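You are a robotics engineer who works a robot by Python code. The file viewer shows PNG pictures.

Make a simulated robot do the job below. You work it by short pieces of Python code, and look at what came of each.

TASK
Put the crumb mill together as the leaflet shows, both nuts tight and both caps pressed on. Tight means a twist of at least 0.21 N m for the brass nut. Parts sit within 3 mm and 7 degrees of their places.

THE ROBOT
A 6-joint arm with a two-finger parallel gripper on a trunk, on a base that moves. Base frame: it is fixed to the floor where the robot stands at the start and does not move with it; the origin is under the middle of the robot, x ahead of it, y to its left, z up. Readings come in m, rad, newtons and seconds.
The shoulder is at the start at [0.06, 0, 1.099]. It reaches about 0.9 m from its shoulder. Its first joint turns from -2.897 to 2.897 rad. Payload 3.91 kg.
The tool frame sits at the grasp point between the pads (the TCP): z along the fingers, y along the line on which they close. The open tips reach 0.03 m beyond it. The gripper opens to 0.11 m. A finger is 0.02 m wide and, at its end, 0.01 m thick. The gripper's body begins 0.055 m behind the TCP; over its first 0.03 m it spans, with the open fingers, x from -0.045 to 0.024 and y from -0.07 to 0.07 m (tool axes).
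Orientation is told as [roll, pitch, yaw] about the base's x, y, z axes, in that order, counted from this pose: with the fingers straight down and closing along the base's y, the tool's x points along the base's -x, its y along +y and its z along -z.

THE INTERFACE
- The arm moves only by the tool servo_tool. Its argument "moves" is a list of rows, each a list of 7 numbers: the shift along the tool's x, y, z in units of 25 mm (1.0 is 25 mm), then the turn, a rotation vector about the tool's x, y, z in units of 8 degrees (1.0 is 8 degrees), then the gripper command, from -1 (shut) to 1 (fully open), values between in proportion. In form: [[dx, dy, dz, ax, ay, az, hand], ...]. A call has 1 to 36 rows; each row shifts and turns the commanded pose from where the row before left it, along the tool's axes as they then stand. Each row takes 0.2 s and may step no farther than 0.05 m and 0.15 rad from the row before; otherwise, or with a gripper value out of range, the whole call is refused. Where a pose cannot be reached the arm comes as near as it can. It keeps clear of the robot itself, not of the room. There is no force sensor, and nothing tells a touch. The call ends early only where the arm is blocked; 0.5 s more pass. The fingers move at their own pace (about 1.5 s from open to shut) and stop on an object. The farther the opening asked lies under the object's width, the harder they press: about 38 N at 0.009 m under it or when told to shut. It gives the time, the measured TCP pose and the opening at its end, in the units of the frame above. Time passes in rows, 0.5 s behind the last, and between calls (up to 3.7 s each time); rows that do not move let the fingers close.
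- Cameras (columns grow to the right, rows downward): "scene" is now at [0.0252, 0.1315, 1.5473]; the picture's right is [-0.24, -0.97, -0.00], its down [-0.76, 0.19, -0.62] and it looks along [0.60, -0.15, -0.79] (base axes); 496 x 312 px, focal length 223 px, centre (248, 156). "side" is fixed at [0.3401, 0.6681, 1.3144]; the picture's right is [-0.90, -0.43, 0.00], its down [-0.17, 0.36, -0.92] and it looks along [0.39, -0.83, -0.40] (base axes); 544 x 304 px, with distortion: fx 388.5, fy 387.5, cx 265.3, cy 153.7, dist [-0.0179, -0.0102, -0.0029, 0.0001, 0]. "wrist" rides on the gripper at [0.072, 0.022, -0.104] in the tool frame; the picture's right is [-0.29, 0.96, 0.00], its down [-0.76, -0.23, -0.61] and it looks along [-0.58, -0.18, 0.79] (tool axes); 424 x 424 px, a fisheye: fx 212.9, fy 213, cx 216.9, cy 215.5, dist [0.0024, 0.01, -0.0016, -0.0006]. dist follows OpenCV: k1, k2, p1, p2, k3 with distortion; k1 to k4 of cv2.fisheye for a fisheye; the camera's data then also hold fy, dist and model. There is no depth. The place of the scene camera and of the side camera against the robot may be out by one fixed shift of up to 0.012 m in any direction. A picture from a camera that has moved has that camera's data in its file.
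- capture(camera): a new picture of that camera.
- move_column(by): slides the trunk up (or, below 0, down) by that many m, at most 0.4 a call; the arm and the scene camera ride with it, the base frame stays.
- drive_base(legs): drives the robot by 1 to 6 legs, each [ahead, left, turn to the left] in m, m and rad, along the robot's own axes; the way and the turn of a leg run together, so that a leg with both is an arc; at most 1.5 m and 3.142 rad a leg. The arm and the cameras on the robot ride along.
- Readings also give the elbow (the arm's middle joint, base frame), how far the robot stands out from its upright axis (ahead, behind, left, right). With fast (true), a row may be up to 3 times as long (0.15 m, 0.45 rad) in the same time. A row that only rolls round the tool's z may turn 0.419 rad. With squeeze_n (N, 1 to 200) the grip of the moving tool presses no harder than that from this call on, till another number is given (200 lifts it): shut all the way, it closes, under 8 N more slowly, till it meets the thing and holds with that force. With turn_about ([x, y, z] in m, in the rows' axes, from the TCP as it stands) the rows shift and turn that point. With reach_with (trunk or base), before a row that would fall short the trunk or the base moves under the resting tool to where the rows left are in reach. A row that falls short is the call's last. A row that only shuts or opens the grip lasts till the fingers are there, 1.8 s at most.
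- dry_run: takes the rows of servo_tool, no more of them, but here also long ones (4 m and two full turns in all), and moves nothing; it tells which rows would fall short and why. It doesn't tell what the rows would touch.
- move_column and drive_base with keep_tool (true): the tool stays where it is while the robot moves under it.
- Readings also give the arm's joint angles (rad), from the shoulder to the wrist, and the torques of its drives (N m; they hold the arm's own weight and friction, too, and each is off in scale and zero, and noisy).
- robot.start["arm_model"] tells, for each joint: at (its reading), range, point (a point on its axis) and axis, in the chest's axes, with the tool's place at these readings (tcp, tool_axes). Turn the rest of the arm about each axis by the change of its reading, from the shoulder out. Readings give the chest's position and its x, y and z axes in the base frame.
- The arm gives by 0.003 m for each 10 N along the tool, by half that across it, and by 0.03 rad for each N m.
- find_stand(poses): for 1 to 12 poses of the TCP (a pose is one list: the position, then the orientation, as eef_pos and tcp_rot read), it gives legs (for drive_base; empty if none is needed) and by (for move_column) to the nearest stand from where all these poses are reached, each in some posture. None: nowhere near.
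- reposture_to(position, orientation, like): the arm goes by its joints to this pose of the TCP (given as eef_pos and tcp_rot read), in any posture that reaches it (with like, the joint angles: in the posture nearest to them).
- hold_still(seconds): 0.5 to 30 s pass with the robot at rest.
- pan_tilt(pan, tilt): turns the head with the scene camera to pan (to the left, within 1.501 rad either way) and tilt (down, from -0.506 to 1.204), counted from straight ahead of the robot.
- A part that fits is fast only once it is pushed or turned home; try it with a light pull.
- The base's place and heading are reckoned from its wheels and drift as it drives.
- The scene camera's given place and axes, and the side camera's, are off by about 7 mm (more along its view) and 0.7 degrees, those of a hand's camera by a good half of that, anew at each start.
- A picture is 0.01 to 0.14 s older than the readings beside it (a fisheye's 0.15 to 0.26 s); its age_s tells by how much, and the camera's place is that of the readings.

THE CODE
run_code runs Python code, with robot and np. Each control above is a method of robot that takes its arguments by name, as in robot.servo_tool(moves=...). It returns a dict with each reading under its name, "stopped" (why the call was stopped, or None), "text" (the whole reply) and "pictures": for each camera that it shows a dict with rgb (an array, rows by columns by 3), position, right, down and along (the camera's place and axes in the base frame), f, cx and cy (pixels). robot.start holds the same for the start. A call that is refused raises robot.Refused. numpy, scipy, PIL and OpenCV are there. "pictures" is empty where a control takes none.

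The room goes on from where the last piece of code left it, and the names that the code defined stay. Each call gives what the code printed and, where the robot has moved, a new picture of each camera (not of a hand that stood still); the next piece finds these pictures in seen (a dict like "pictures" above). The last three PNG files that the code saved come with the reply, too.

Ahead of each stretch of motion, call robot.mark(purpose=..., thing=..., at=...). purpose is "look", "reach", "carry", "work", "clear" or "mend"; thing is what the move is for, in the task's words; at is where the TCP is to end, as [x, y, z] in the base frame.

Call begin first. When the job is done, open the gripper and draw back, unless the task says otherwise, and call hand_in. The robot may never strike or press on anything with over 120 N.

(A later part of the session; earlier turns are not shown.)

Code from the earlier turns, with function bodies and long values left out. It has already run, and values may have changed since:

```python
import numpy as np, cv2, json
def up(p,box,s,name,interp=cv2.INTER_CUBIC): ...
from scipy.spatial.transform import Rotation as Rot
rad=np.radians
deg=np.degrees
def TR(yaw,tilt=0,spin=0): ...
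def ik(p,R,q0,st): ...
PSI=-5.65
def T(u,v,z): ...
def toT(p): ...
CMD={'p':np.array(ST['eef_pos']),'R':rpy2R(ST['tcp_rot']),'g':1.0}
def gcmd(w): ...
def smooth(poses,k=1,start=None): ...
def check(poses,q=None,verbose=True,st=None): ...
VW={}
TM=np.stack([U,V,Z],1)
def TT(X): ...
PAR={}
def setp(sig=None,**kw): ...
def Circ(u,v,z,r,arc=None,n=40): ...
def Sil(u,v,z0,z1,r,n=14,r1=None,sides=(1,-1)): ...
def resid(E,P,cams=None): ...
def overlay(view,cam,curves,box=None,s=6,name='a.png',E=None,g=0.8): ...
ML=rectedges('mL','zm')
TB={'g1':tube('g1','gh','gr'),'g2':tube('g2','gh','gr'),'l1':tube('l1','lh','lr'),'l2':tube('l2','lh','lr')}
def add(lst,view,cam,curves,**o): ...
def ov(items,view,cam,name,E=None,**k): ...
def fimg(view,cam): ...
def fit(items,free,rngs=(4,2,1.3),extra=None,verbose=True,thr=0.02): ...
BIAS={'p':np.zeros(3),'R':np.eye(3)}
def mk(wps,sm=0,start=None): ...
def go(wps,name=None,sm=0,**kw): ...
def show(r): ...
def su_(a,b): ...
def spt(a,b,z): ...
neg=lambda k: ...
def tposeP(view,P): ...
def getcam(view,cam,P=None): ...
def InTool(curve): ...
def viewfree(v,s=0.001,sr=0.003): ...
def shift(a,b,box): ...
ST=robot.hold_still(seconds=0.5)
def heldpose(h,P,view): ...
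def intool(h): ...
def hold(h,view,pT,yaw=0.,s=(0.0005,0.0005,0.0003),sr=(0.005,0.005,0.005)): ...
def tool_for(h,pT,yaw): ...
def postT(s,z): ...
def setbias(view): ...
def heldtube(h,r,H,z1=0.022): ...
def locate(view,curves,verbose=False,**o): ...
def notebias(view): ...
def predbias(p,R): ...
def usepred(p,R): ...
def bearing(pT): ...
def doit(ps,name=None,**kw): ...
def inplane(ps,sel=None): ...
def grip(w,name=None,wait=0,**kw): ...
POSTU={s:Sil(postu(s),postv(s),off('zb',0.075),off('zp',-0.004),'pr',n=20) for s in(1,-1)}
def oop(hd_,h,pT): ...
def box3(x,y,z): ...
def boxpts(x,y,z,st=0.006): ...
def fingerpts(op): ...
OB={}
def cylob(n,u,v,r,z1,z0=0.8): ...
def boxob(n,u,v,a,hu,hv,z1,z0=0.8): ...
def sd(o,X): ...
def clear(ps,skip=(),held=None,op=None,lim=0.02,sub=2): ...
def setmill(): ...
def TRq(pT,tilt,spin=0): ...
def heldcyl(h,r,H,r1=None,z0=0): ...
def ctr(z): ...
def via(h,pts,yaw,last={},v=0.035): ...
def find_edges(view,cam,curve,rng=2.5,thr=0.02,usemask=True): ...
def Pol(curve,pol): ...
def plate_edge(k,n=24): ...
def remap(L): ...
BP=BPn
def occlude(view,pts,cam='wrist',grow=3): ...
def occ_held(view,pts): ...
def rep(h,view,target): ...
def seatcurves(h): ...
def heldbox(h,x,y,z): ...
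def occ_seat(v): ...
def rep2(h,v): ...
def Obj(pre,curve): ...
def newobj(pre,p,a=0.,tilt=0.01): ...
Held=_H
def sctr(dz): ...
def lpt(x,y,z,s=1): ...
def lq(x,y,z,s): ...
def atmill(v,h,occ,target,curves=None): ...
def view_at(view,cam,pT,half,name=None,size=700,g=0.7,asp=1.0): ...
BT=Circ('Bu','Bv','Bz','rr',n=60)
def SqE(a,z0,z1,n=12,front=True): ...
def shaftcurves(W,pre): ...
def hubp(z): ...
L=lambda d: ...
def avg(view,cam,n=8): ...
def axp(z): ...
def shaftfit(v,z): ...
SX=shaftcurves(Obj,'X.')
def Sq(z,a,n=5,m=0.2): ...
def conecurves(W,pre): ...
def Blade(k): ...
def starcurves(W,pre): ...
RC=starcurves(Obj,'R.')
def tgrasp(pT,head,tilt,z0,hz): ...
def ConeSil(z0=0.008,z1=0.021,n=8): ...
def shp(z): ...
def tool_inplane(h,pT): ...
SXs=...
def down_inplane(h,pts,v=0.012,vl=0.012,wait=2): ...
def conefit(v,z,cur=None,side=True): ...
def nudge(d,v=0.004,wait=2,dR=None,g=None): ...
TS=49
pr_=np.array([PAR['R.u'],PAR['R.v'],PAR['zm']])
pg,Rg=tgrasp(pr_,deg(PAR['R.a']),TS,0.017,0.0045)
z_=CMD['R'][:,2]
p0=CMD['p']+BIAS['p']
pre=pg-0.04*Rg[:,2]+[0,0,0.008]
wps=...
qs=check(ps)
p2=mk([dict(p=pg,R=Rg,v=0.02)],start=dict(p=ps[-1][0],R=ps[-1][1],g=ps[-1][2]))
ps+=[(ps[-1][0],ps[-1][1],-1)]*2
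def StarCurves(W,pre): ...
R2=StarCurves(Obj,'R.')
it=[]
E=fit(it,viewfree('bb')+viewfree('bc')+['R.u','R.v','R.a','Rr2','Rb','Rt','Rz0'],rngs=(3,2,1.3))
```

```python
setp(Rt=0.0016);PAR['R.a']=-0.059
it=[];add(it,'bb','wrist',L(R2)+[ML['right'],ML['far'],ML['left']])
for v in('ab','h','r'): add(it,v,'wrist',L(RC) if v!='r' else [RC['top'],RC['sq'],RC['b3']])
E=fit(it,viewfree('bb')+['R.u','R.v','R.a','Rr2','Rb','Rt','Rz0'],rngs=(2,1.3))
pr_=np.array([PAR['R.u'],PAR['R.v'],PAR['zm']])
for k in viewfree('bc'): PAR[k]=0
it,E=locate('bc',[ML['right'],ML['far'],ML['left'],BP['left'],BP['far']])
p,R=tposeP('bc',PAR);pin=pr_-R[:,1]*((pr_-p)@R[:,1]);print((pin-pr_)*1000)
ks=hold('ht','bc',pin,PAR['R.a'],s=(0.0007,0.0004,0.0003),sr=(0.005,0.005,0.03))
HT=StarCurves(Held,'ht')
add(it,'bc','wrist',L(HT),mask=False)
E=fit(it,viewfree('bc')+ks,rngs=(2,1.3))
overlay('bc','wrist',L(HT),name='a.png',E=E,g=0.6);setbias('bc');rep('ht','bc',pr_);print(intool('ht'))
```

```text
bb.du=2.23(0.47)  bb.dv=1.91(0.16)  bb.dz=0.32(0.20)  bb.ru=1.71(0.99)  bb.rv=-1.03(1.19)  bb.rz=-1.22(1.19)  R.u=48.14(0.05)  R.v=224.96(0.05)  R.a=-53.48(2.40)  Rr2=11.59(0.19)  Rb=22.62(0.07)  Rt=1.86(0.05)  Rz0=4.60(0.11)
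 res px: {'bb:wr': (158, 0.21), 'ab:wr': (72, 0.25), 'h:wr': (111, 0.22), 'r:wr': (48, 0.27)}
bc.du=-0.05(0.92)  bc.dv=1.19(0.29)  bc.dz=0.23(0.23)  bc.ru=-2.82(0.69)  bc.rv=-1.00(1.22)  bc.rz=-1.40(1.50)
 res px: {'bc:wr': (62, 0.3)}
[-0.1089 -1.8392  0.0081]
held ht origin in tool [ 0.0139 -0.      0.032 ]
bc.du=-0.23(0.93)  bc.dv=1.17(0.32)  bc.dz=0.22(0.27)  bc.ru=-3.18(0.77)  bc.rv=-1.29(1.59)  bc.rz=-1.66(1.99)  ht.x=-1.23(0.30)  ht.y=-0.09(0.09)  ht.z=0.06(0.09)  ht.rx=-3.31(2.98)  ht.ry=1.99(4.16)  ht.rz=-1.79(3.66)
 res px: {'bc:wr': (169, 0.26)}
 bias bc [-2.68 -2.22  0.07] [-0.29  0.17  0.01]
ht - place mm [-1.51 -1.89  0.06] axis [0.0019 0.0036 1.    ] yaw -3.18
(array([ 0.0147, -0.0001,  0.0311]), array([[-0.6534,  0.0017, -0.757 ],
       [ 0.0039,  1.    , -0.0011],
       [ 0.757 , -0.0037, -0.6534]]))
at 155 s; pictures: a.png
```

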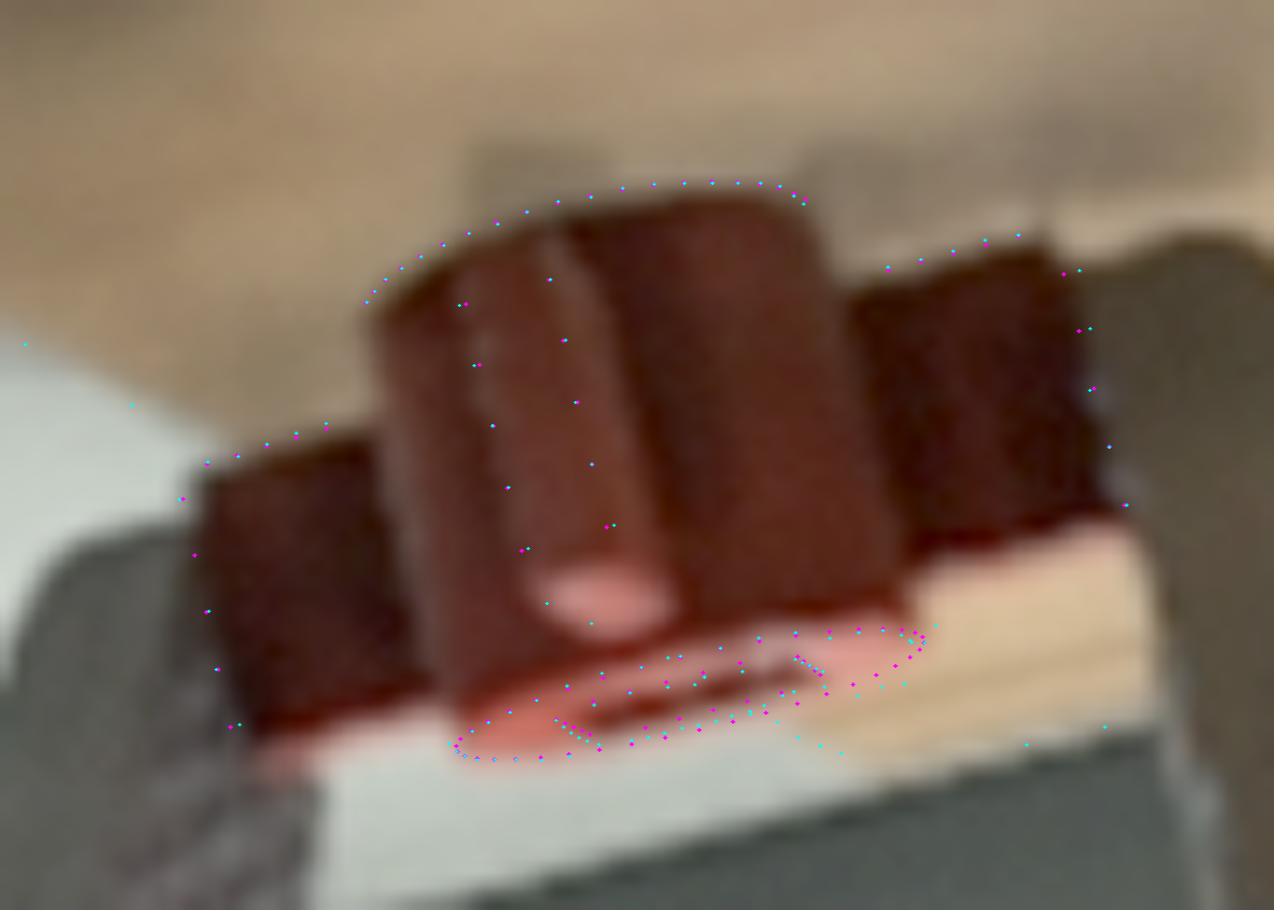

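```python
HTp=heldcyl('ht',0.023,0.0222)
OB.pop('star',None)
def carry_top(h,p0,yaw0,mids,end,bias,Hp,op,vlim=0.10,lift=0.025):
    p1,R1=tool_for(h,np.array(p0)+[0,0,lift],yaw0)
    wps=[dict(p=p1,R=R1,v=0.014,ease=False)]
    for pt,hd in mids:
        p,R=(tool_for(h,pt,rad(hd)) if hd is not None else tool_inplane(h,pt)[:2]);wps.append(dict(p=p,R=R,ease=False,v=0.04))
    ps=mk(wps)
    BIAS.update(p=TM@np.array(bias),R=np.eye(3))
    p,R,y=tool_inplane(h,end)
    ps=smooth(ps+mk([dict(p=p,R=R,v=0.02,wait=2)],start=dict(p=ps[-1][0],R=ps[-1][1],g=-1)),2)
    ps=inplane(ps,lambda i,p,R:abs(toT(p)[1]-0.0)<vlim)
    qs=check(ps);clear(ps,held=Hp,op=op)
    for i,((p,R,g),q) in enumerate(zip(ps,qs)):
        z=TM.T@R[:,2];print(i,toT(p).round(4),'head %.1f tilt %.1f bear %.1f'%(deg(np.arctan2(z[1],z[0])),deg(np.arccos(-z[2])),bearing(toT(p))),q.round(2))
    return ps
b0=dict(BIAS)
ps=carry_top('ht',pr_+[-0.0015,-0.0019,0],rad(-3.2),[([0.015,0.20,0.93],6),([-0.03,0.15,1.0],13),([-0.045,0.085,1.06],None),([-0.02,0.02,1.085],None)],shp(1.081),[-0.0002,-0.002,0.0008],HTp,0.045,vlim=0.135)
```

```text
rows 17 worst ik err 0.0000 q end [ 0.1   0.2   0.    1.98  0.06  0.11 -0.06] min [-0.52  0.1   0.    1.8  -1.19 -0.54 -0.46] max [0.1  0.91 0.   2.18 0.93 0.11 1.19] max dq 1.3
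 clear mm: {'held-shaft': (7.5, 13), 'held-table': (8.8, 0), 'fing-table': (13.1, 0), 'fing-shaft': (15.8, 13)}
0 [0.0345 0.2255 0.8933] head -3.0 tilt 49.3 bear 20.5 [-0.52  0.91  0.    1.8   0.93 -0.54 -0.45]
1 [0.0295 0.2215 0.9107] head -1.5 tilt 49.3 bear 20.3 [-0.51  0.85  0.    1.84  0.9  -0.52 -0.46]
2 [0.0187 0.2125 0.9337] head 1.5 tilt 49.4 bear 19.8 [-0.48  0.77  0.    1.91  0.81 -0.48 -0.43]
3 [0.0041 0.1992 0.9595] head 5.1 tilt 49.4 bear 18.9 [-0.44  0.67  0.    1.99  0.68 -0.43 -0.39]
4 [-0.011   0.1834  0.9844] head 8.1 tilt 49.4 bear 17.6 [-0.39  0.56  0.    2.06  0.54 -0.37 -0.34]
5 [-0.0254  0.1662  1.0078] head 10.3 tilt 49.4 bear 16.1 [-0.33  0.45  0.    2.12  0.39 -0.3  -0.27]
6 [-0.0372  0.1478  1.0301] head 11.2 tilt 49.4 bear 14.2 [-0.28  0.35  0.    2.15  0.26 -0.23 -0.19]
7 [-0.0454  0.1279  1.0511] head 11.8 tilt 49.4 bear 11.8 [-0.2   0.26  0.    2.17 -0.03 -0.15  0.03]
8 [-0.05    0.1064  1.0709] head 9.0 tilt 49.4 bear 9.0 [-0.15  0.18  0.    2.18 -0.07 -0.08  0.07]
9 [-0.0496  0.082   1.0885] head 5.6 tilt 49.4 bear 5.5 [-0.09  0.12  0.    2.16 -1.19 -0.01  1.19]
10 [-0.0428  0.0553  1.1025] head 1.8 tilt 49.4 bear 1.7 [-0.03  0.1   0.    2.13  0.11  0.06 -0.11]
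11 [-0.0321  0.0317  1.1111] head -1.5 tilt 49.3 bear -1.5 [ 0.03  0.1   0.    2.08  0.07  0.09 -0.07]
12 [-0.0208  0.0159  1.1139] head -3.5 tilt 49.3 bear -3.6 [ 0.07  0.13  0.    2.05  0.06  0.1  -0.06]
13 [-0.0104  0.0061  1.1133] head -4.7 tilt 49.3 bear -4.7 [ 0.09  0.16  0.    2.01  0.06  0.11 -0.06]
14 [-0.003   0.      1.1122] head -5.4 tilt 49.2 bear -5.4 [ 0.1   0.18  0.    1.99  0.06  0.11 -0.06]
15 [ 0.0002 -0.0026  1.1117] head -5.7 tilt 49.2 bear -5.7 [ 0.1   0.19  0.    1.98  0.06  0.11 -0.06]
16 [ 0.0008 -0.0031  1.1116] head -5.7 tilt 49.2 bear -5.8 [ 0.1   0.2   0.    1.98  0.06  0.11 -0.06]
at 155 s; pictures: none, as the robot has not moved
```

```python
robot.mark(purpose='carry',thing='star',at=[float(x) for x in tool_for('ht',shp(0.9645),PAR['X.a'])[0]])
doit(ps,'bd')
occ_held('bd',HTp)
C2t=Obj('C2.',Circ(0,0,'Ch','Cr1'))
SXw=[Obj('X.',SqE('xa',0.05,0.068,8)),SX['rnd'],SX['sq2']]
it,E=locate('bd',L(POSTU)+[BT]+[BP['far']])
add(it,'bd','wrist',SXw);add(it,'bd','wrist',L(HT),mask=False);add(it,'bd','side',SXs[1:],w=1)
E=fit(it,viewfree('bd')+['X.rx','X.ry','X.a']+ks,rngs=(2,1.3))
overlay('bd','wrist',L(HT)+SXw+[C2t],name='a.png',g=0.6,E=E)
setbias('bd');rep('ht','bd',shp(1.081))
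HTs=Held('ht',Sil(0,0,0.001,0.004,0.012,3))
overlay('bd','side',[HTs,Held('ht',Circ(0,0,0.0046,'Rb'))]+SXs[1:],name='b.png');
```

```text
t 159.7 open 0.0451 stopped None q [0.103, 0.197, 0.0, 1.976, 0.04, 0.112, -0.049] tau [1.67, -7.93, 0.35, -6.6, -0.39, -1.08, 0.26]
 err(T) mm [-0.9 -1.6  0.3] rot deg [-0.17  0.13  0.15] T [-0.     -0.0047  1.1119]
bd.du=0.97(0.22)  bd.dv=-0.28(0.21)  bd.dz=1.07(0.28)  bd.ru=0.29(1.37)  bd.rv=2.53(1.34)  bd.rz=-0.45(1.64)
 res px: {'bd:wr': (151, 0.16)}
bd.du=1.19(0.24)  bd.dv=-0.27(0.25)  bd.dz=1.15(0.29)  bd.ru=0.59(1.49)  bd.rv=4.04(1.50)  bd.rz=-1.42(2.02)  X.rx=-0.07(1.61)  X.ry=-0.02(2.17)  X.a=33.87(13.68)  ht.x=-1.44(0.31)  ht.y=0.16(0.10)  ht.z=0.17(0.09)  ht.rx=0.34(3.00)  ht.ry=2.01(4.18)  ht.rz=6.30(3.84)
 res px: {'bd:wr': (321, 0.2), 'bd:si': (40, 0.26)}
 bias bd [ 0.32 -1.87  1.35] [-0.09  0.31  0.04]
ht - place mm [0.19 0.24 0.58] axis [ 0.0051 -0.0032  1.    ] yaw -4.99
at 160 s; pictures: scene, wrist, side, a.png, b.png
```

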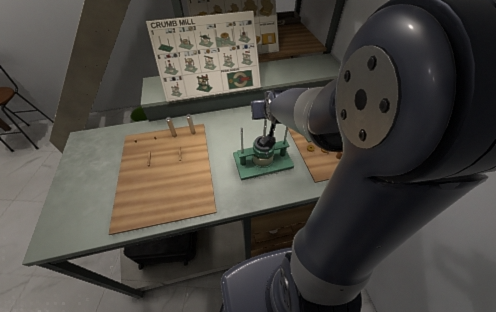

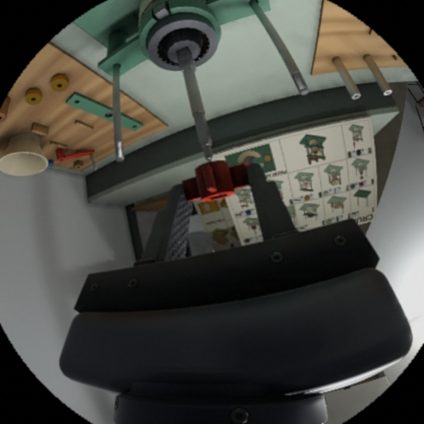

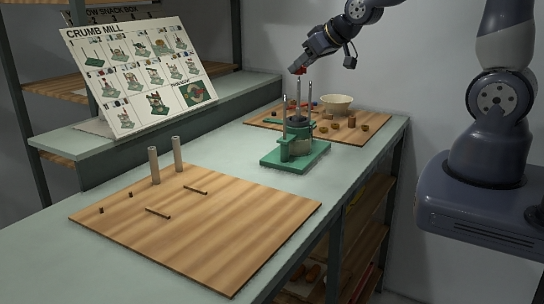

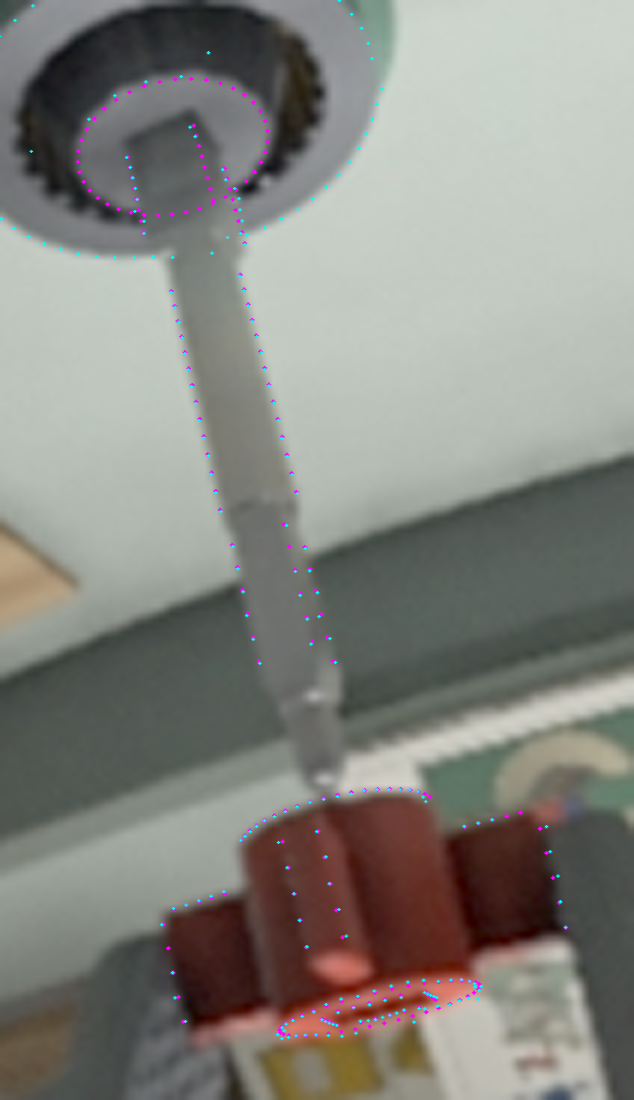

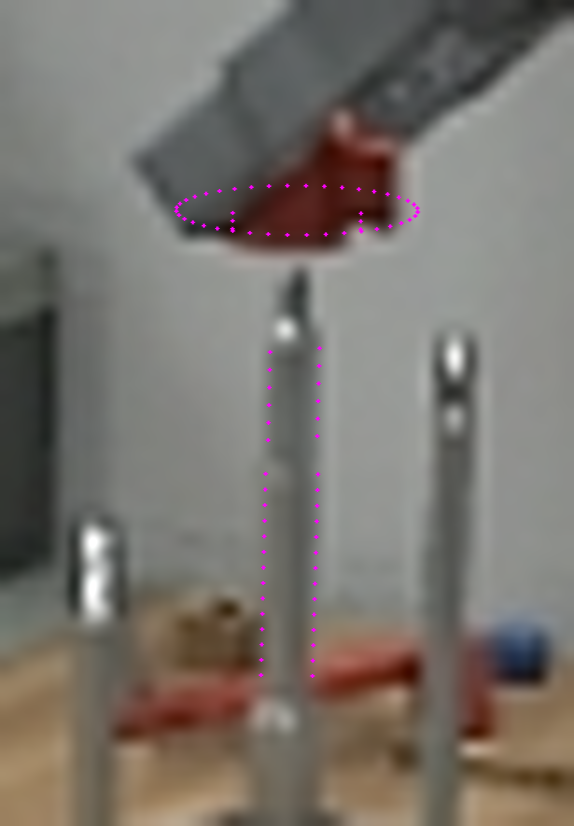

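```python
HTa=Held('ht',lambda P,c:(np.array([[-P['Rb'],P['Rt']*-1,z] for z in np.linspace(0.007,0.017,6)]),np.tile([0,0,1.],(6,1))))
HTb=Held('ht',Circ(0,0,0,'Rr2',(75,215),n=24))
it2=list(it);add(it2,'bd','side',[HTa,HTb],w=1.5)
E2=[dict(find_edges(*i[:3],rng=1.3),w=1) for i in it2[-2:]]
print([np.round(r,2) for r in resid(E2,PAR)])
overlay('bd','side',[HTa,HTb,SXs[2],SX['pin']],name='b.png',E=E2,box=(285,60,315,90),s=30,g=1);
up(VW['bd']['side'],(285,60,315,90),30,'a.png',0)
```

```text
[array([0.23, 0.26, 0.28, 0.31, 0.3 , 0.17]), array([-0.6 , -0.51, -0.43, -0.33, -0.28, -0.37, -0.45, -0.47, -0.4 ,  0.6 ,  0.55,  0.66])]
at 160 s; pictures: b.png, a.png
```

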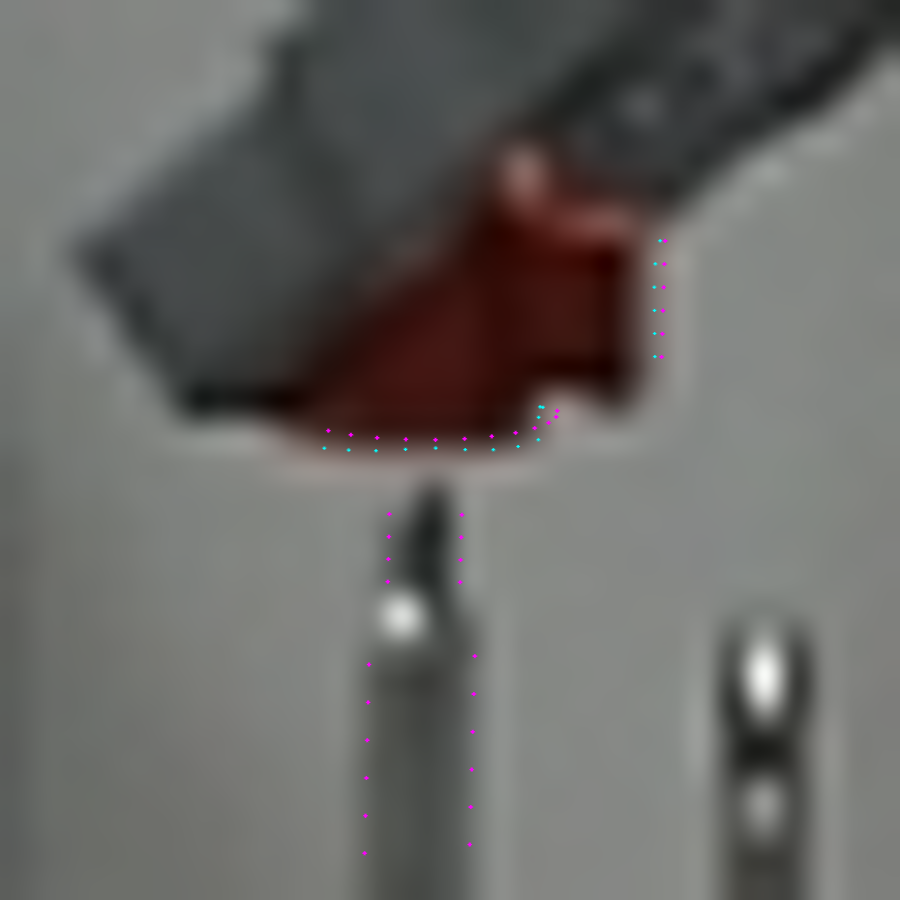

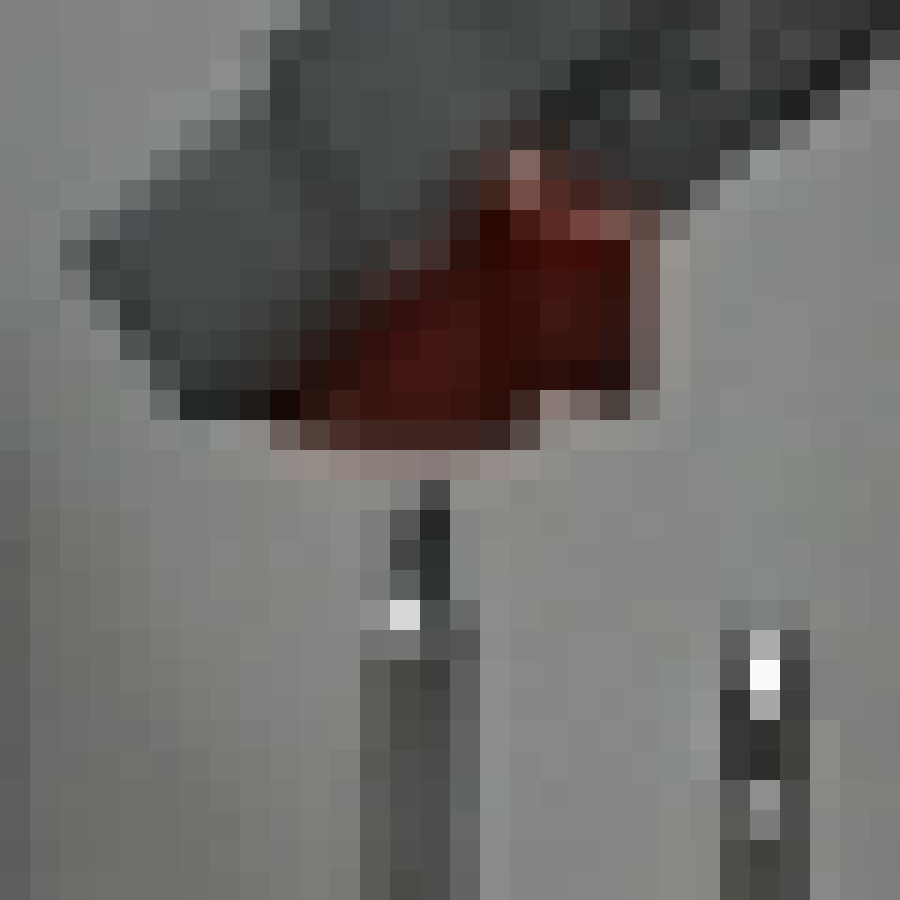

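```python
PAR['ht.x']=-0.00025;PAR['ht.y']=-0.00005;rep('ht','bd',shp(1.081))
BIAS['p']=TM@np.array([0.0002,-0.0018,0.0011])
ps=down_inplane('ht',[shp(1.075),shp(1.046),shp(1.0335)],v=0.008,vl=0.005);qs=check(ps)
doit(ps,'be')
def starfit(v,z,cur,side=True):
    occ_held(v,HTp)
    it=[];add(it,v,'wrist',L(POSTU)+[BT]+[BP['far']])
    E=fit(it,viewfree(v,0.002,0.003),rngs=(4,2),verbose=False)
    add(it,v,'wrist',cur,w=1.5)
    E=fit(it,viewfree(v,0.001,0.003),rngs=(2,1.3))
    setbias(v);rep('ht',v,shp(z))
    overlay(v,'wrist',L(HT)+SXw+[BT],name='a.png',g=0.6,E=E);overlay(v,'side',[HTa,HTb]+SXs,name='b.png',E=E)
starfit('be',1.0335,[SXw[0],Obj('X.',Sil(0,0,0.078,0.108,'xr'))])
```

```text
ht - place mm [ 1.35 -0.09  0.58] axis [ 0.0051 -0.0032  1.    ] yaw -4.99
rows 11 worst ik err 0.0000 q end [ 0.1   0.31  0.    2.04 -0.02 -0.07  0.02] min [ 0.1   0.21  0.    1.99 -0.08 -0.07 -0.38] max [0.1  0.31 0.   2.04 0.38 0.08 0.08] max dq 0.45
t 162.0 open 0.0451 stopped None q [0.101, 0.307, 0.0, 2.039, -0.028, -0.061, 0.021] tau [1.81, -10.02, 0.07, -5.81, -0.29, -0.88, 0.2]
 err(T) mm [ 0.3 -1.8 -0.3] rot deg [-0.22  0.26  0.08] T [-0.0001 -0.0048  1.0635]
be.du=1.78(0.18)  be.dv=-0.16(0.10)  be.dz=1.03(0.19)  be.ru=-0.88(1.28)  be.rv=-0.82(1.90)  be.rz=-0.18(1.50)
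 res px: {'be:wr': (178, 0.15)}
 bias be [ 0.24 -1.21  0.94] [-0.19  0.14  0.1 ]
ht - place mm [ 0.14  0.55 -0.11] axis [ 0.002  -0.0013  1.    ] yaw -4.94
at 162 s; pictures: scene, wrist, side, a.png, b.png
```

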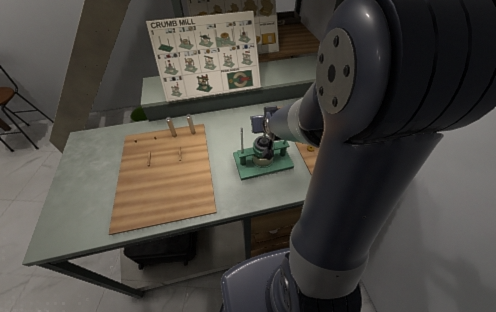

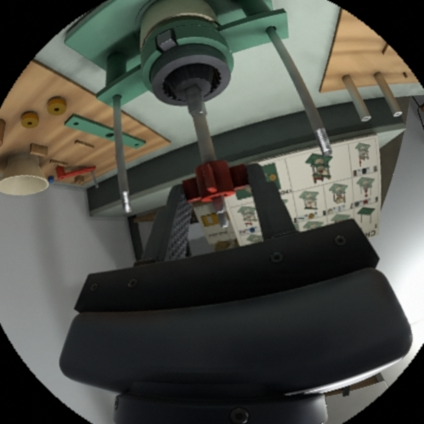

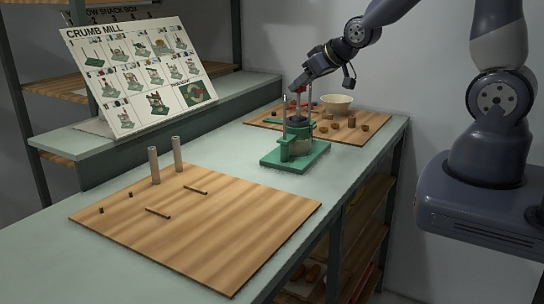

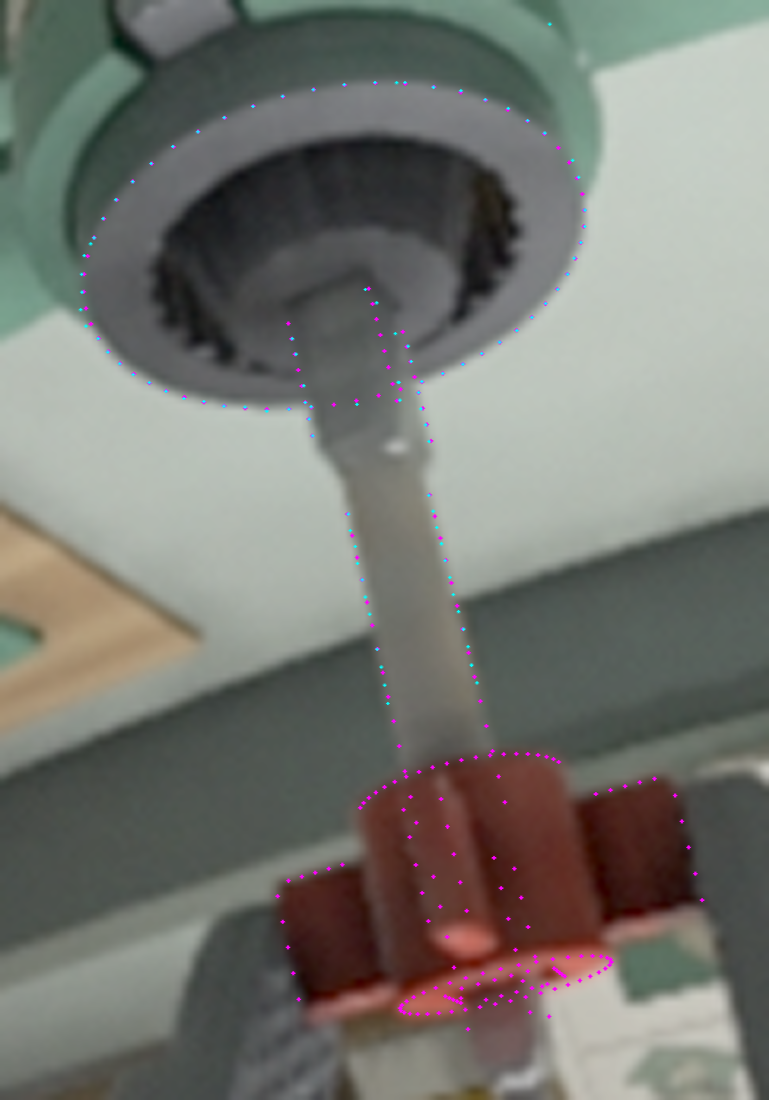

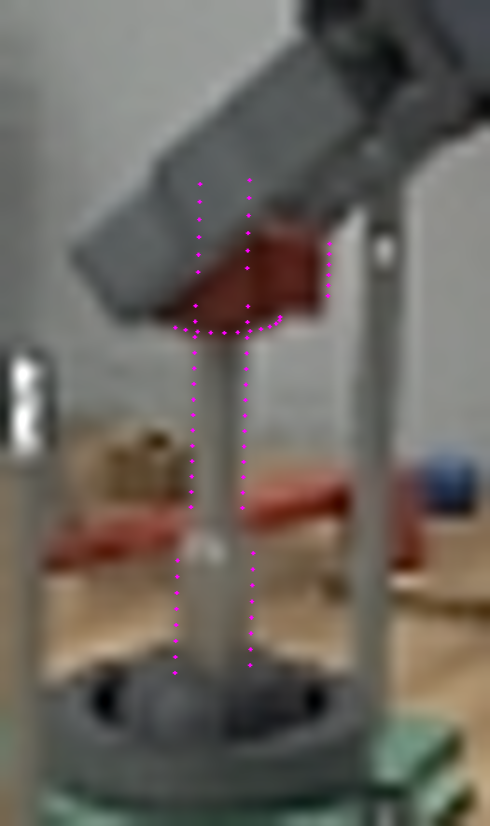

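```python
BIAS.update(p=TM@np.array([-0.0001,-0.00185,0.0005]),R=Rot.from_rotvec(TM@rad(np.array([-0.05,0.27,0.19]))).as_matrix())
ya=1.85
zs=[1.026,1.018,1.010,1.003,0.998,0.9945,0.992,0.989,0.986,0.9845];ys=np.array([0.03,0.15,0.4,0.7,0.92,1.0,1,1,1,1])
R_0=CMD['R'].copy();R_1=BIAS['R'].T@tool_for('ht',shp(0.9945),rad(ya))[1];rv=Rot.from_matrix(R_1@R_0.T).as_rotvec();po,_=intool('ht')
ps=[]
for z,f in zip(zs,ys):
    R=Rot.from_rotvec(rv*f).as_matrix()@R_0;ps.append((TT(shp(z))-BIAS['R']@R@po-BIAS['p'],R,-1))
ps+=[ps[-1]]*2
check(ps);clear(ps,op=0.045)
doit(ps,'bf')
starfit('bf',0.9845,[Obj('X.',Sil(0,0,0.098,0.118,'xr'))])
```

```text
rows 12 worst ik err 0.0000 q end [ 0.16  0.45  0.    2.07 -0.53 -0.27  0.39] min [ 0.1   0.33  0.    2.05 -0.6  -0.27  0.06] max [ 0.16  0.45  0.    2.07 -0.06 -0.09  0.46] max dq 0.18
 clear mm: {'fing-shaft': (16.0, 5)}
t 164.5 open 0.0451 stopped None q [0.162, 0.443, 0.0, 2.075, -0.524, -0.265, 0.386] tau [1.67, -10.7, 0.11, -4.93, -0.22, -0.9, 0.21]
 err(T) mm [-1.4 -0.8  1. ] rot deg [-0.13  0.21 -0.05] T [-0.0018 -0.0055  1.0163]
bf.du=1.10(0.13)  bf.dv=-0.49(0.06)  bf.dz=0.96(0.13)  bf.ru=2.48(1.09)  bf.rv=-6.89(1.18)  bf.rz=0.02(1.45)
 res px: {'bf:wr': (166, 0.3)}
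 bias bf [-0.96 -1.46  1.9 ] [-0.07 -0.24 -0.21]
ht - place mm [-0.58  0.28  1.53] axis [-0.0089  0.0004  1.    ] yaw 1.45
at 165 s; pictures: scene, wrist, side, a.png, b.png
```

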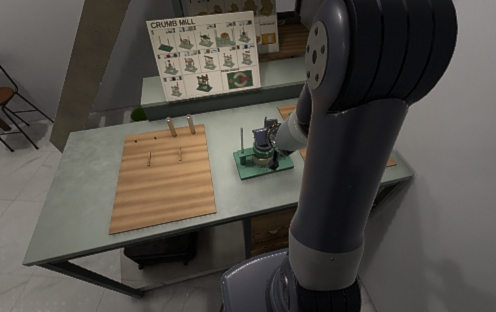

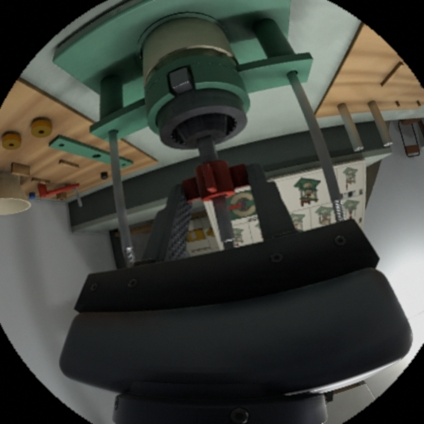

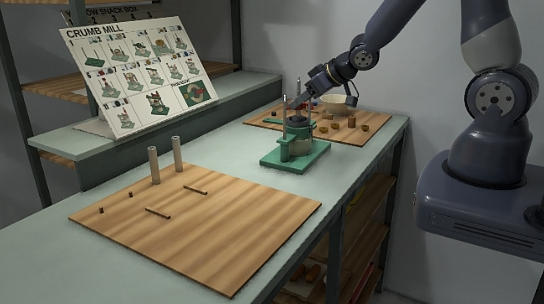

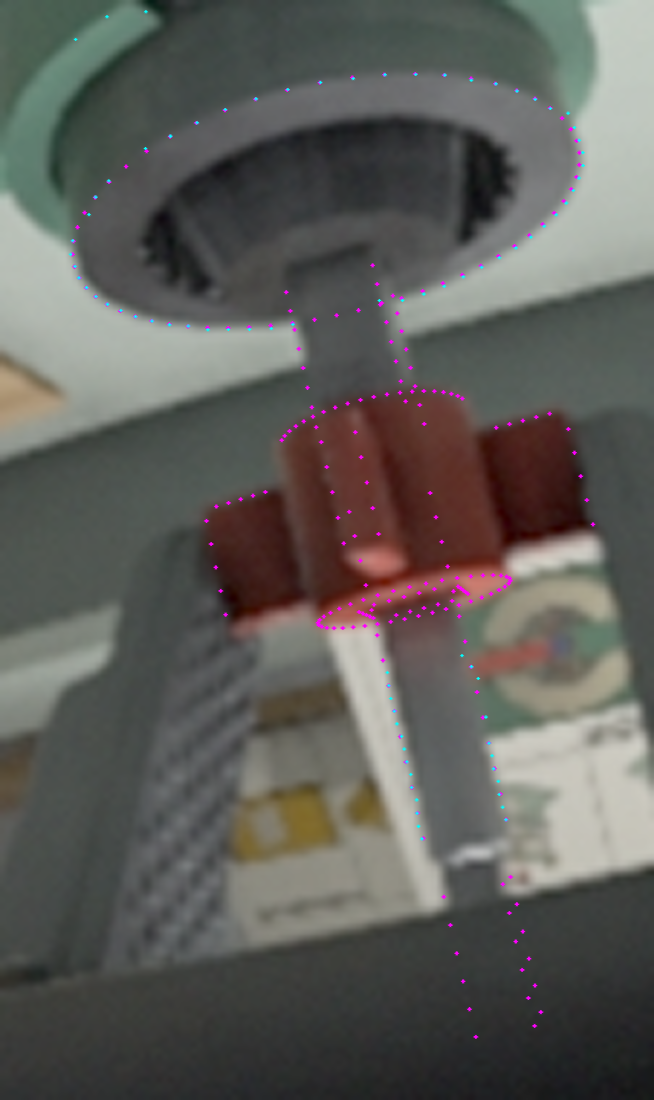

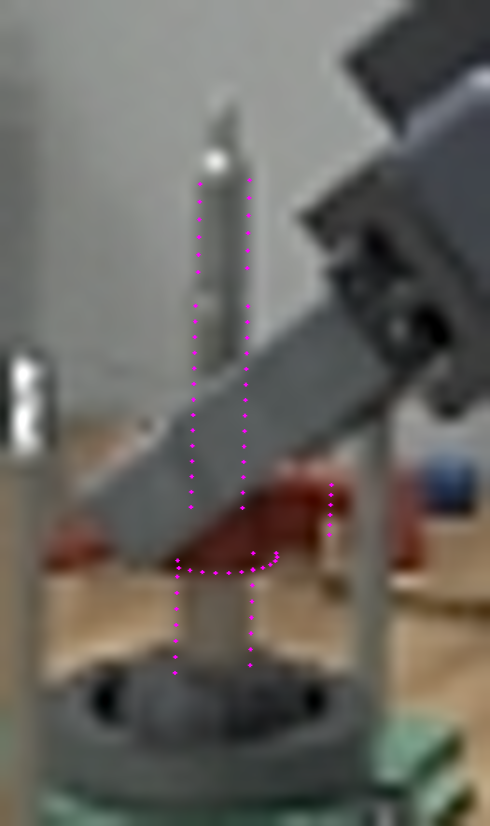

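```python
ps=nudge([0.0002,0.0,-0.0200],v=0.008,wait=1);clear(ps,op=0.045)
ps+=[(ps[-1][0],ps[-1][1],gcmd(0.060))]*3
doit(ps,'bg')
it,E=locate('bg',L(POSTU)+[BT]+[BP['far']]);setbias('bg');rep('ht','bg',shp(0.9643))
newobj('R2.',shp(0.9643),PAR['X.a']);R3=StarCurves(Obj,'R2.')
overlay('bg','wrist',L(R3)+[BT],name='a.png',g=0.6);
```

```text
clear mm: {'fing-cone': (8.3, 3), 'fing-burr': (13.0, 3), 'fing-shaft': (15.6, 3)}
t 166.4 open 0.06 stopped None q [0.164, 0.506, 0.0, 2.086, -0.421, -0.33, 0.274] tau [1.95, -11.72, 0.38, -4.32, -0.27, -0.93, 0.26]
 err(T) mm [-2.1 -1.4 -0.1] rot deg [-0.17  0.21 -0.1 ] T [-0.0023 -0.0061  0.9952]
bg.du=1.75(0.13)  bg.dv=-0.11(0.12)  bg.dz=1.61(0.10)  bg.ru=0.48(1.47)  bg.rv=-1.44(1.44)  bg.rz=-0.56(1.71)
 res px: {'bg:wr': (104, 0.2)}
 bias bg [-1.22 -1.57  1.34] [-0.21  0.22 -0.11]
ht - place mm [-0.89  0.12  1.05] axis [-0.0009  0.0029  1.    ] yaw 1.55
at 166 s; pictures: scene, wrist, side, a.png
```

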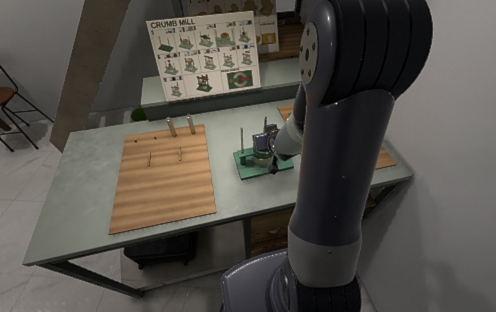

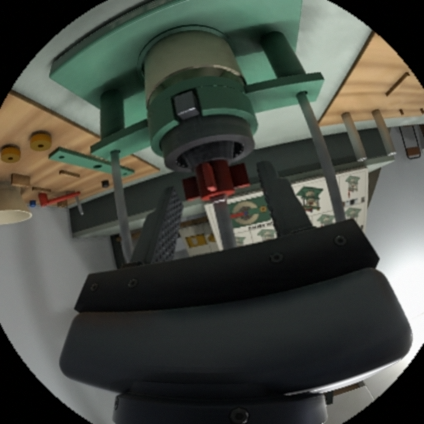

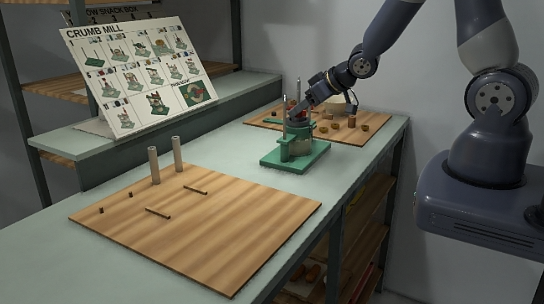

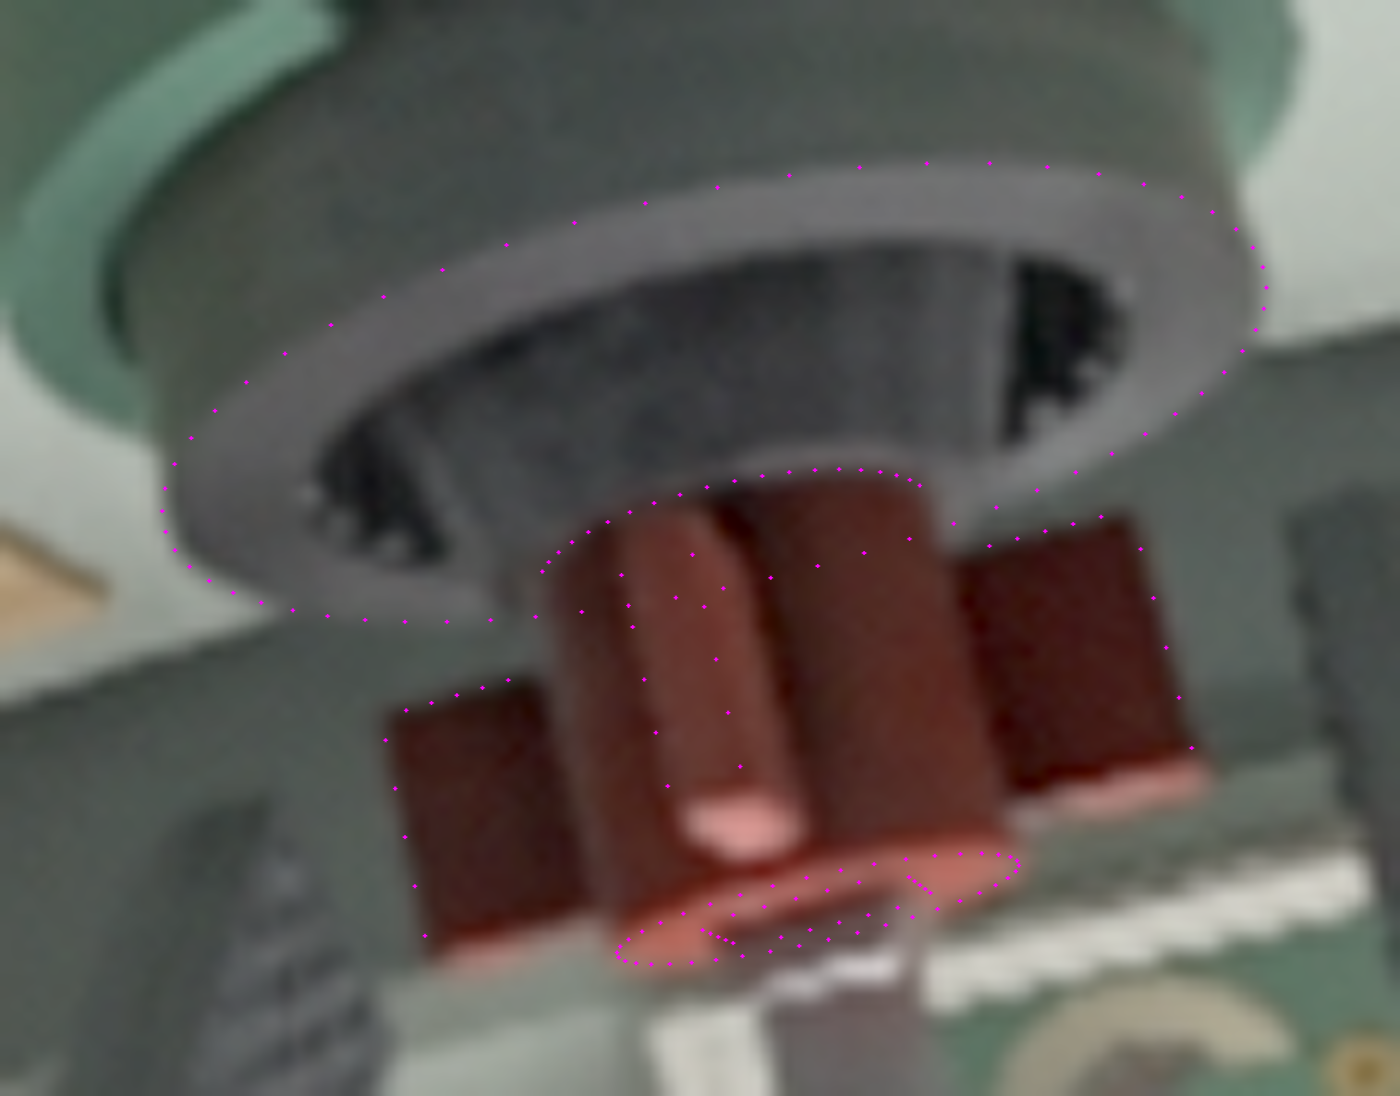

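```python
cylob('star',PAR['X.u'],PAR['X.v'],0.0235,0.9866)
def show_path(ps,qs,step=1):
    for i,((p,R,g),q) in enumerate(zip(ps,qs)):
        if i%step==0 or i==len(ps)-1:
            z=TM.T@R[:,2];print(i,toT(p).round(4),'head %.1f tilt %.1f bear %.1f'%(deg(np.arctan2(z[1],z[0])),deg(np.arccos(-z[2])),bearing(toT(p))),q.round(2),round((g+1)*55))
def sp_grasp(n):
    pT=np.array([PAR[n+'u'],PAR[n+'v'],PAR['zm']]);return pT,tgrasp(pT,bearing(pT)+0.05,50,0.015,0.043)
pl,(pg,Rg)=sp_grasp('l2')
z_=CMD['R'][:,2];p0=CMD['p']+BIAS['p']
BIAS.update(p=TM@np.array([-0.0008,-0.0013,-0.0005]),R=np.eye(3))
pre=pg-0.045*Rg[:,2]
wps=[dict(p=p0-0.055*z_+[0,0,0.002],w=0.06,ease=False,v=0.022),
     dict(p=T(-0.06,0.08,1.035),R=TRq([-0.06,0.08],50),ease=False,w=0.045),
     dict(p=T(-0.005,0.175,1.01),R=TRq([-0.005,0.175],50),ease=False,v=0.04),
     dict(p=pre,R=Rg,v=0.042,wait=2)]
ps=mk(wps,sm=2);ps=inplane(ps,lambda i,p,R:toT(p)[1]>0.055);qs=check(ps);clear(ps);show_path(ps,qs)
p2=mk([dict(p=pg,R=Rg,v=0.02)],start=dict(p=ps[-1][0],R=ps[-1][1],g=ps[-1][2]));q2=check(p2,q=qs[-1]);clear(ps+p2)
print(TB['l2'])
```

```text
rows 18 worst ik err 0.0000 q end [-0.29  0.98  0.    1.32 -0.03 -0.03  0.03] min [-0.29  0.28  0.    1.32 -0.54 -0.32  0.  ] max [ 0.18  0.98  0.    2.23 -0.   -0.03  0.4 ] max dq 0.23
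 clear mm: {'fing-star': (5.9, 0), 'fing-cone': (17.2, 0), 'fing-burr': (17.2, 0), 'fing-postL': (17.4, 6), 'fing-l2': (17.8, 17)}
0 [-0.0142 -0.005   1.0085] head 0.8 tilt 49.5 bear -6.2 [ 0.17  0.45  0.    2.12 -0.48 -0.32  0.33] 60
1 [-0.0278 -0.0034  1.0209] head 0.9 tilt 49.5 bear -6.2 [ 0.18  0.38  0.    2.16 -0.54 -0.29  0.39] 60
2 [-0.0392  0.0054  1.03  ] head 1.4 tilt 49.5 bear -5.2 [ 0.16  0.33  0.    2.19 -0.54 -0.27  0.4 ] 60
3 [-0.0475  0.0252  1.0343] head 2.4 tilt 49.7 bear -2.5 [ 0.09  0.29  0.    2.22 -0.44 -0.25  0.33] 45
4 [-0.0521  0.0525  1.0348] head 4.0 tilt 49.8 bear 1.4 [ 0.    0.28  0.    2.23 -0.24 -0.25  0.18] 45
5 [-0.0502  0.0823  1.0323] head 5.6 tilt 49.9 bear 5.6 [-0.1   0.3   0.    2.23 -0.01 -0.26  0.01] 45
6 [-0.0394  0.1131  1.0266] head 9.7 tilt 50.0 bear 9.6 [-0.17  0.35  0.    2.19 -0.01 -0.27  0.  ] 45
7 [-0.0225  0.143   1.019 ] head 13.1 tilt 50.0 bear 13.1 [-0.23  0.41  0.    2.12 -0.   -0.27  0.  ] 45
8 [-0.0032  0.1666  1.0111] head 15.4 tilt 50.0 bear 15.4 [-0.27  0.48  0.    2.05 -0.   -0.26  0.  ] 45
9 [0.0189 0.1811 1.0033] head 16.4 tilt 50.0 bear 16.3 [-0.29  0.55  0.    1.97 -0.   -0.25  0.  ] 45
10 [0.046  0.1904 0.9945] head 16.5 tilt 50.0 bear 16.5 [-0.29  0.62  0.    1.88 -0.01 -0.23  0.  ] 45
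11 [0.0775 0.1993 0.9844] head 16.5 tilt 50.0 bear 16.4 [-0.29  0.7   0.    1.77 -0.01 -0.2   0.01] 45
12 [0.1108 0.2086 0.9738] head 16.4 tilt 50.0 bear 16.4 [-0.29  0.78  0.    1.65 -0.01 -0.16  0.01] 45
13 [0.1424 0.2175 0.9638] head 16.4 tilt 50.0 bear 16.3 [-0.29  0.85  0.    1.53 -0.01 -0.12  0.01] 45
14 [0.1683 0.2247 0.9555] head 16.4 tilt 50.0 bear 16.3 [-0.29  0.92  0.    1.43 -0.01 -0.08  0.01] 45
15 [0.1847 0.2294 0.9503] head 16.3 tilt 50.0 bear 16.3 [-0.29  0.96  0.    1.36 -0.02 -0.05  0.02] 45
16 [0.1913 0.2312 0.9481] head 16.3 tilt 50.0 bear 16.3 [-0.29  0.98  0.    1.33 -0.03 -0.04  0.03] 45
17 [0.1925 0.2316 0.9478] head 16.3 tilt 50.0 bear 16.3 [-0.29  0.98  0.    1.32 -0.03 -0.03  0.03] 45
rows 3 worst ik err 0.0000 q end [-0.29  1.1   0.    1.16 -0.31  0.    0.31] min [-0.29  1.02  0.    1.16 -0.31 -0.03  0.  ] max [-0.29  1.1   0.    1.28 -0.    0.    0.31] max dq 0.31
 clear mm: {'fing-star': (5.9, 0), 'fing-l2': (12.2, 19), 'fing-cone': (17.2, 0), 'fing-burr': (17.2, 0), 'fing-postL': (17.4, 6)}
{'top': <function Circ.<locals>.f at 0x7f27c2276660>, 'far': <function Circ.<locals>.f at 0x7f27c2276700>, 'hole': <function Circ.<locals>.f at 0x7f27c22767a0>, 'sil': <function Sil.<locals>.f at 0x7f27c2276980>, 'bot': <function Circ.<locals>.f at 0x7f27c2276a20>}
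at 166 s; pictures: none, as the robot has not moved
```

```python
TL=60
def sp_grasp(n):
    pT=np.array([PAR[n+'u'],PAR[n+'v'],PAR['zm']]);return pT,tgrasp(pT,bearing(pT)+0.05,TL,0.015,0.044)
pl,(pg,Rg)=sp_grasp('l2')
pre=pg-0.045*Rg[:,2]
wps=[dict(p=p0-0.055*z_+[0,0,0.002],w=0.06,ease=False,v=0.022),
     dict(p=T(-0.06,0.08,1.035),R=TRq([-0.06,0.08],53),ease=False,w=0.045),
     dict(p=T(-0.005,0.175,1.01),R=TRq([-0.005,0.175],56),ease=False,v=0.04),
     dict(p=pre,R=Rg,v=0.042,wait=2)]
ps=mk(wps,sm=2);ps=inplane(ps,lambda i,p,R:toT(p)[1]>0.055);qs=check(ps);clear(ps);show_path(ps,qs,3)
p2=mk([dict(p=pg,R=Rg,v=0.02)],start=dict(p=ps[-1][0],R=ps[-1][1],g=ps[-1][2]));q2=check(p2,q=qs[-1]);clear(ps+p2)
for s in(1,-1):
    pm=[tgrasp(postT(s,z),bearing(postT(s,z))+0.05,TL,0.015,0.044) for z in np.linspace(1.052,0.925,6)]
    q=qs[5]
    for p,R in pm[::-1]:
        q,e=ik(p,R,q,ST);print(toT(p).round(3),q.round(2),round(e,4))
    sv=dict(CMD);CMD.update(p=pm[0][0],R=pm[0][1]);clear([(p,R,0) for p,R in pm],op=0.04,lim=0.03);CMD.update(sv)
```

```text
rows 18 worst ik err 0.0000 q end [-0.29  1.02  0.    1.42 -0.   -0.34  0.  ] min [-0.29  0.29  0.    1.42 -0.53 -0.45  0.  ] max [ 0.18  1.02  0.    2.25 -0.   -0.28  0.39] max dq 0.2
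 clear mm: {'fing-star': (5.9, 0), 'fing-postL': (16.9, 6), 'fing-cone': (17.2, 0), 'fing-burr': (17.2, 0)}
0 [-0.0142 -0.005   1.0085] head 0.8 tilt 49.5 bear -6.2 [ 0.17  0.45  0.    2.12 -0.48 -0.32  0.33] 60
3 [-0.0475  0.0252  1.0343] head 2.5 tilt 50.7 bear -2.5 [ 0.1   0.3   0.    2.23 -0.4  -0.29  0.29] 45
6 [-0.0394  0.1131  1.0266] head 9.7 tilt 54.0 bear 9.6 [-0.17  0.37  0.    2.22 -0.   -0.39  0.  ] 45
9 [0.0182 0.1809 1.0022] head 16.4 tilt 56.4 bear 16.3 [-0.29  0.58  0.    2.02 -0.   -0.45  0.  ] 45
12 [0.1074 0.2076 0.9687] head 16.4 tilt 58.3 bear 16.4 [-0.29  0.82  0.    1.72 -0.   -0.42  0.  ] 45
15 [0.1792 0.2277 0.9419] head 16.3 tilt 59.8 bear 16.3 [-0.29  1.    0.    1.45 -0.   -0.35  0.  ] 45
17 [0.1868 0.2299 0.939 ] head 16.3 tilt 60.0 bear 16.3 [-0.29  1.02  0.    1.42 -0.   -0.34  0.  ] 45
rows 3 worst ik err 0.0000 q end [-0.29  1.13  0.    1.24  0.   -0.28 -0.  ] min [-0.29  1.05  0.    1.24 -0.   -0.32 -0.  ] max [-0.29  1.13  0.    1.37  0.   -0.28  0.  ] max dq 0.07
 clear mm: {'fing-star': (5.9, 0), 'fing-l2': (12.2, 19), 'fing-postL': (16.9, 6), 'fing-cone': (17.2, 0), 'fing-burr': (17.2, 0)}
[-0.     0.072  0.993] [-0.07  0.59  0.    2.17 -0.   -0.66  0.  ] 0.0
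[-0.     0.072  1.018] [-0.07  0.5   0.    2.16 -0.   -0.57  0.  ] 0.0
[-0.     0.072  1.043] [-0.07  0.41  0.    2.15 -0.   -0.47  0.  ] 0.0
[-0.     0.072  1.069] [-0.07  0.33  0.    2.14 -0.   -0.38  0.  ] 0.0
[-0.     0.072  1.094] [-0.07  0.26  0.    2.11 -0.01 -0.28  0.01] 0.0
[-0.     0.072  1.12 ] [-0.07  0.19  0.    2.08 -0.01 -0.18  0.01] 0.0
 clear mm: {'fing-star': (14.7, 5), 'fing-postL': (14.8, 3), 'fing-burr': (18.9, 5), 'fing-cone': (26.7, 5), 'fing-seat': (27.0, 5)}
[ 0.004 -0.084  0.993] [ 0.27  0.62  0.    2.1  -0.   -0.62  0.  ] 0.0
[ 0.004 -0.084  1.018] [ 0.27  0.53  0.    2.1  -0.   -0.54  0.  ] 0.0
[ 0.004 -0.084  1.043] [ 0.27  0.45  0.    2.09 -0.   -0.45  0.  ] 0.0
[ 0.004 -0.084  1.069] [ 0.27  0.37  0.    2.07 -0.01 -0.35  0.01] 0.0
[ 0.004 -0.084  1.094] [ 0.27  0.3   0.    2.05 -0.01 -0.26  0.01] 0.0
[ 0.004 -0.084  1.12 ] [ 0.27  0.24  0.    2.02 -0.01 -0.17  0.01] 0.0
 clear mm: {'fing-postR': (14.5, 3), 'fing-star': (15.2, 5), 'body-shaft': (21.2, 4), 'fing-burr': (23.2, 5), 'fing-cone': (28.7, 5), 'body-star': (29.5, 5)}
at 166 s; pictures: none, as the robot has not moved
```

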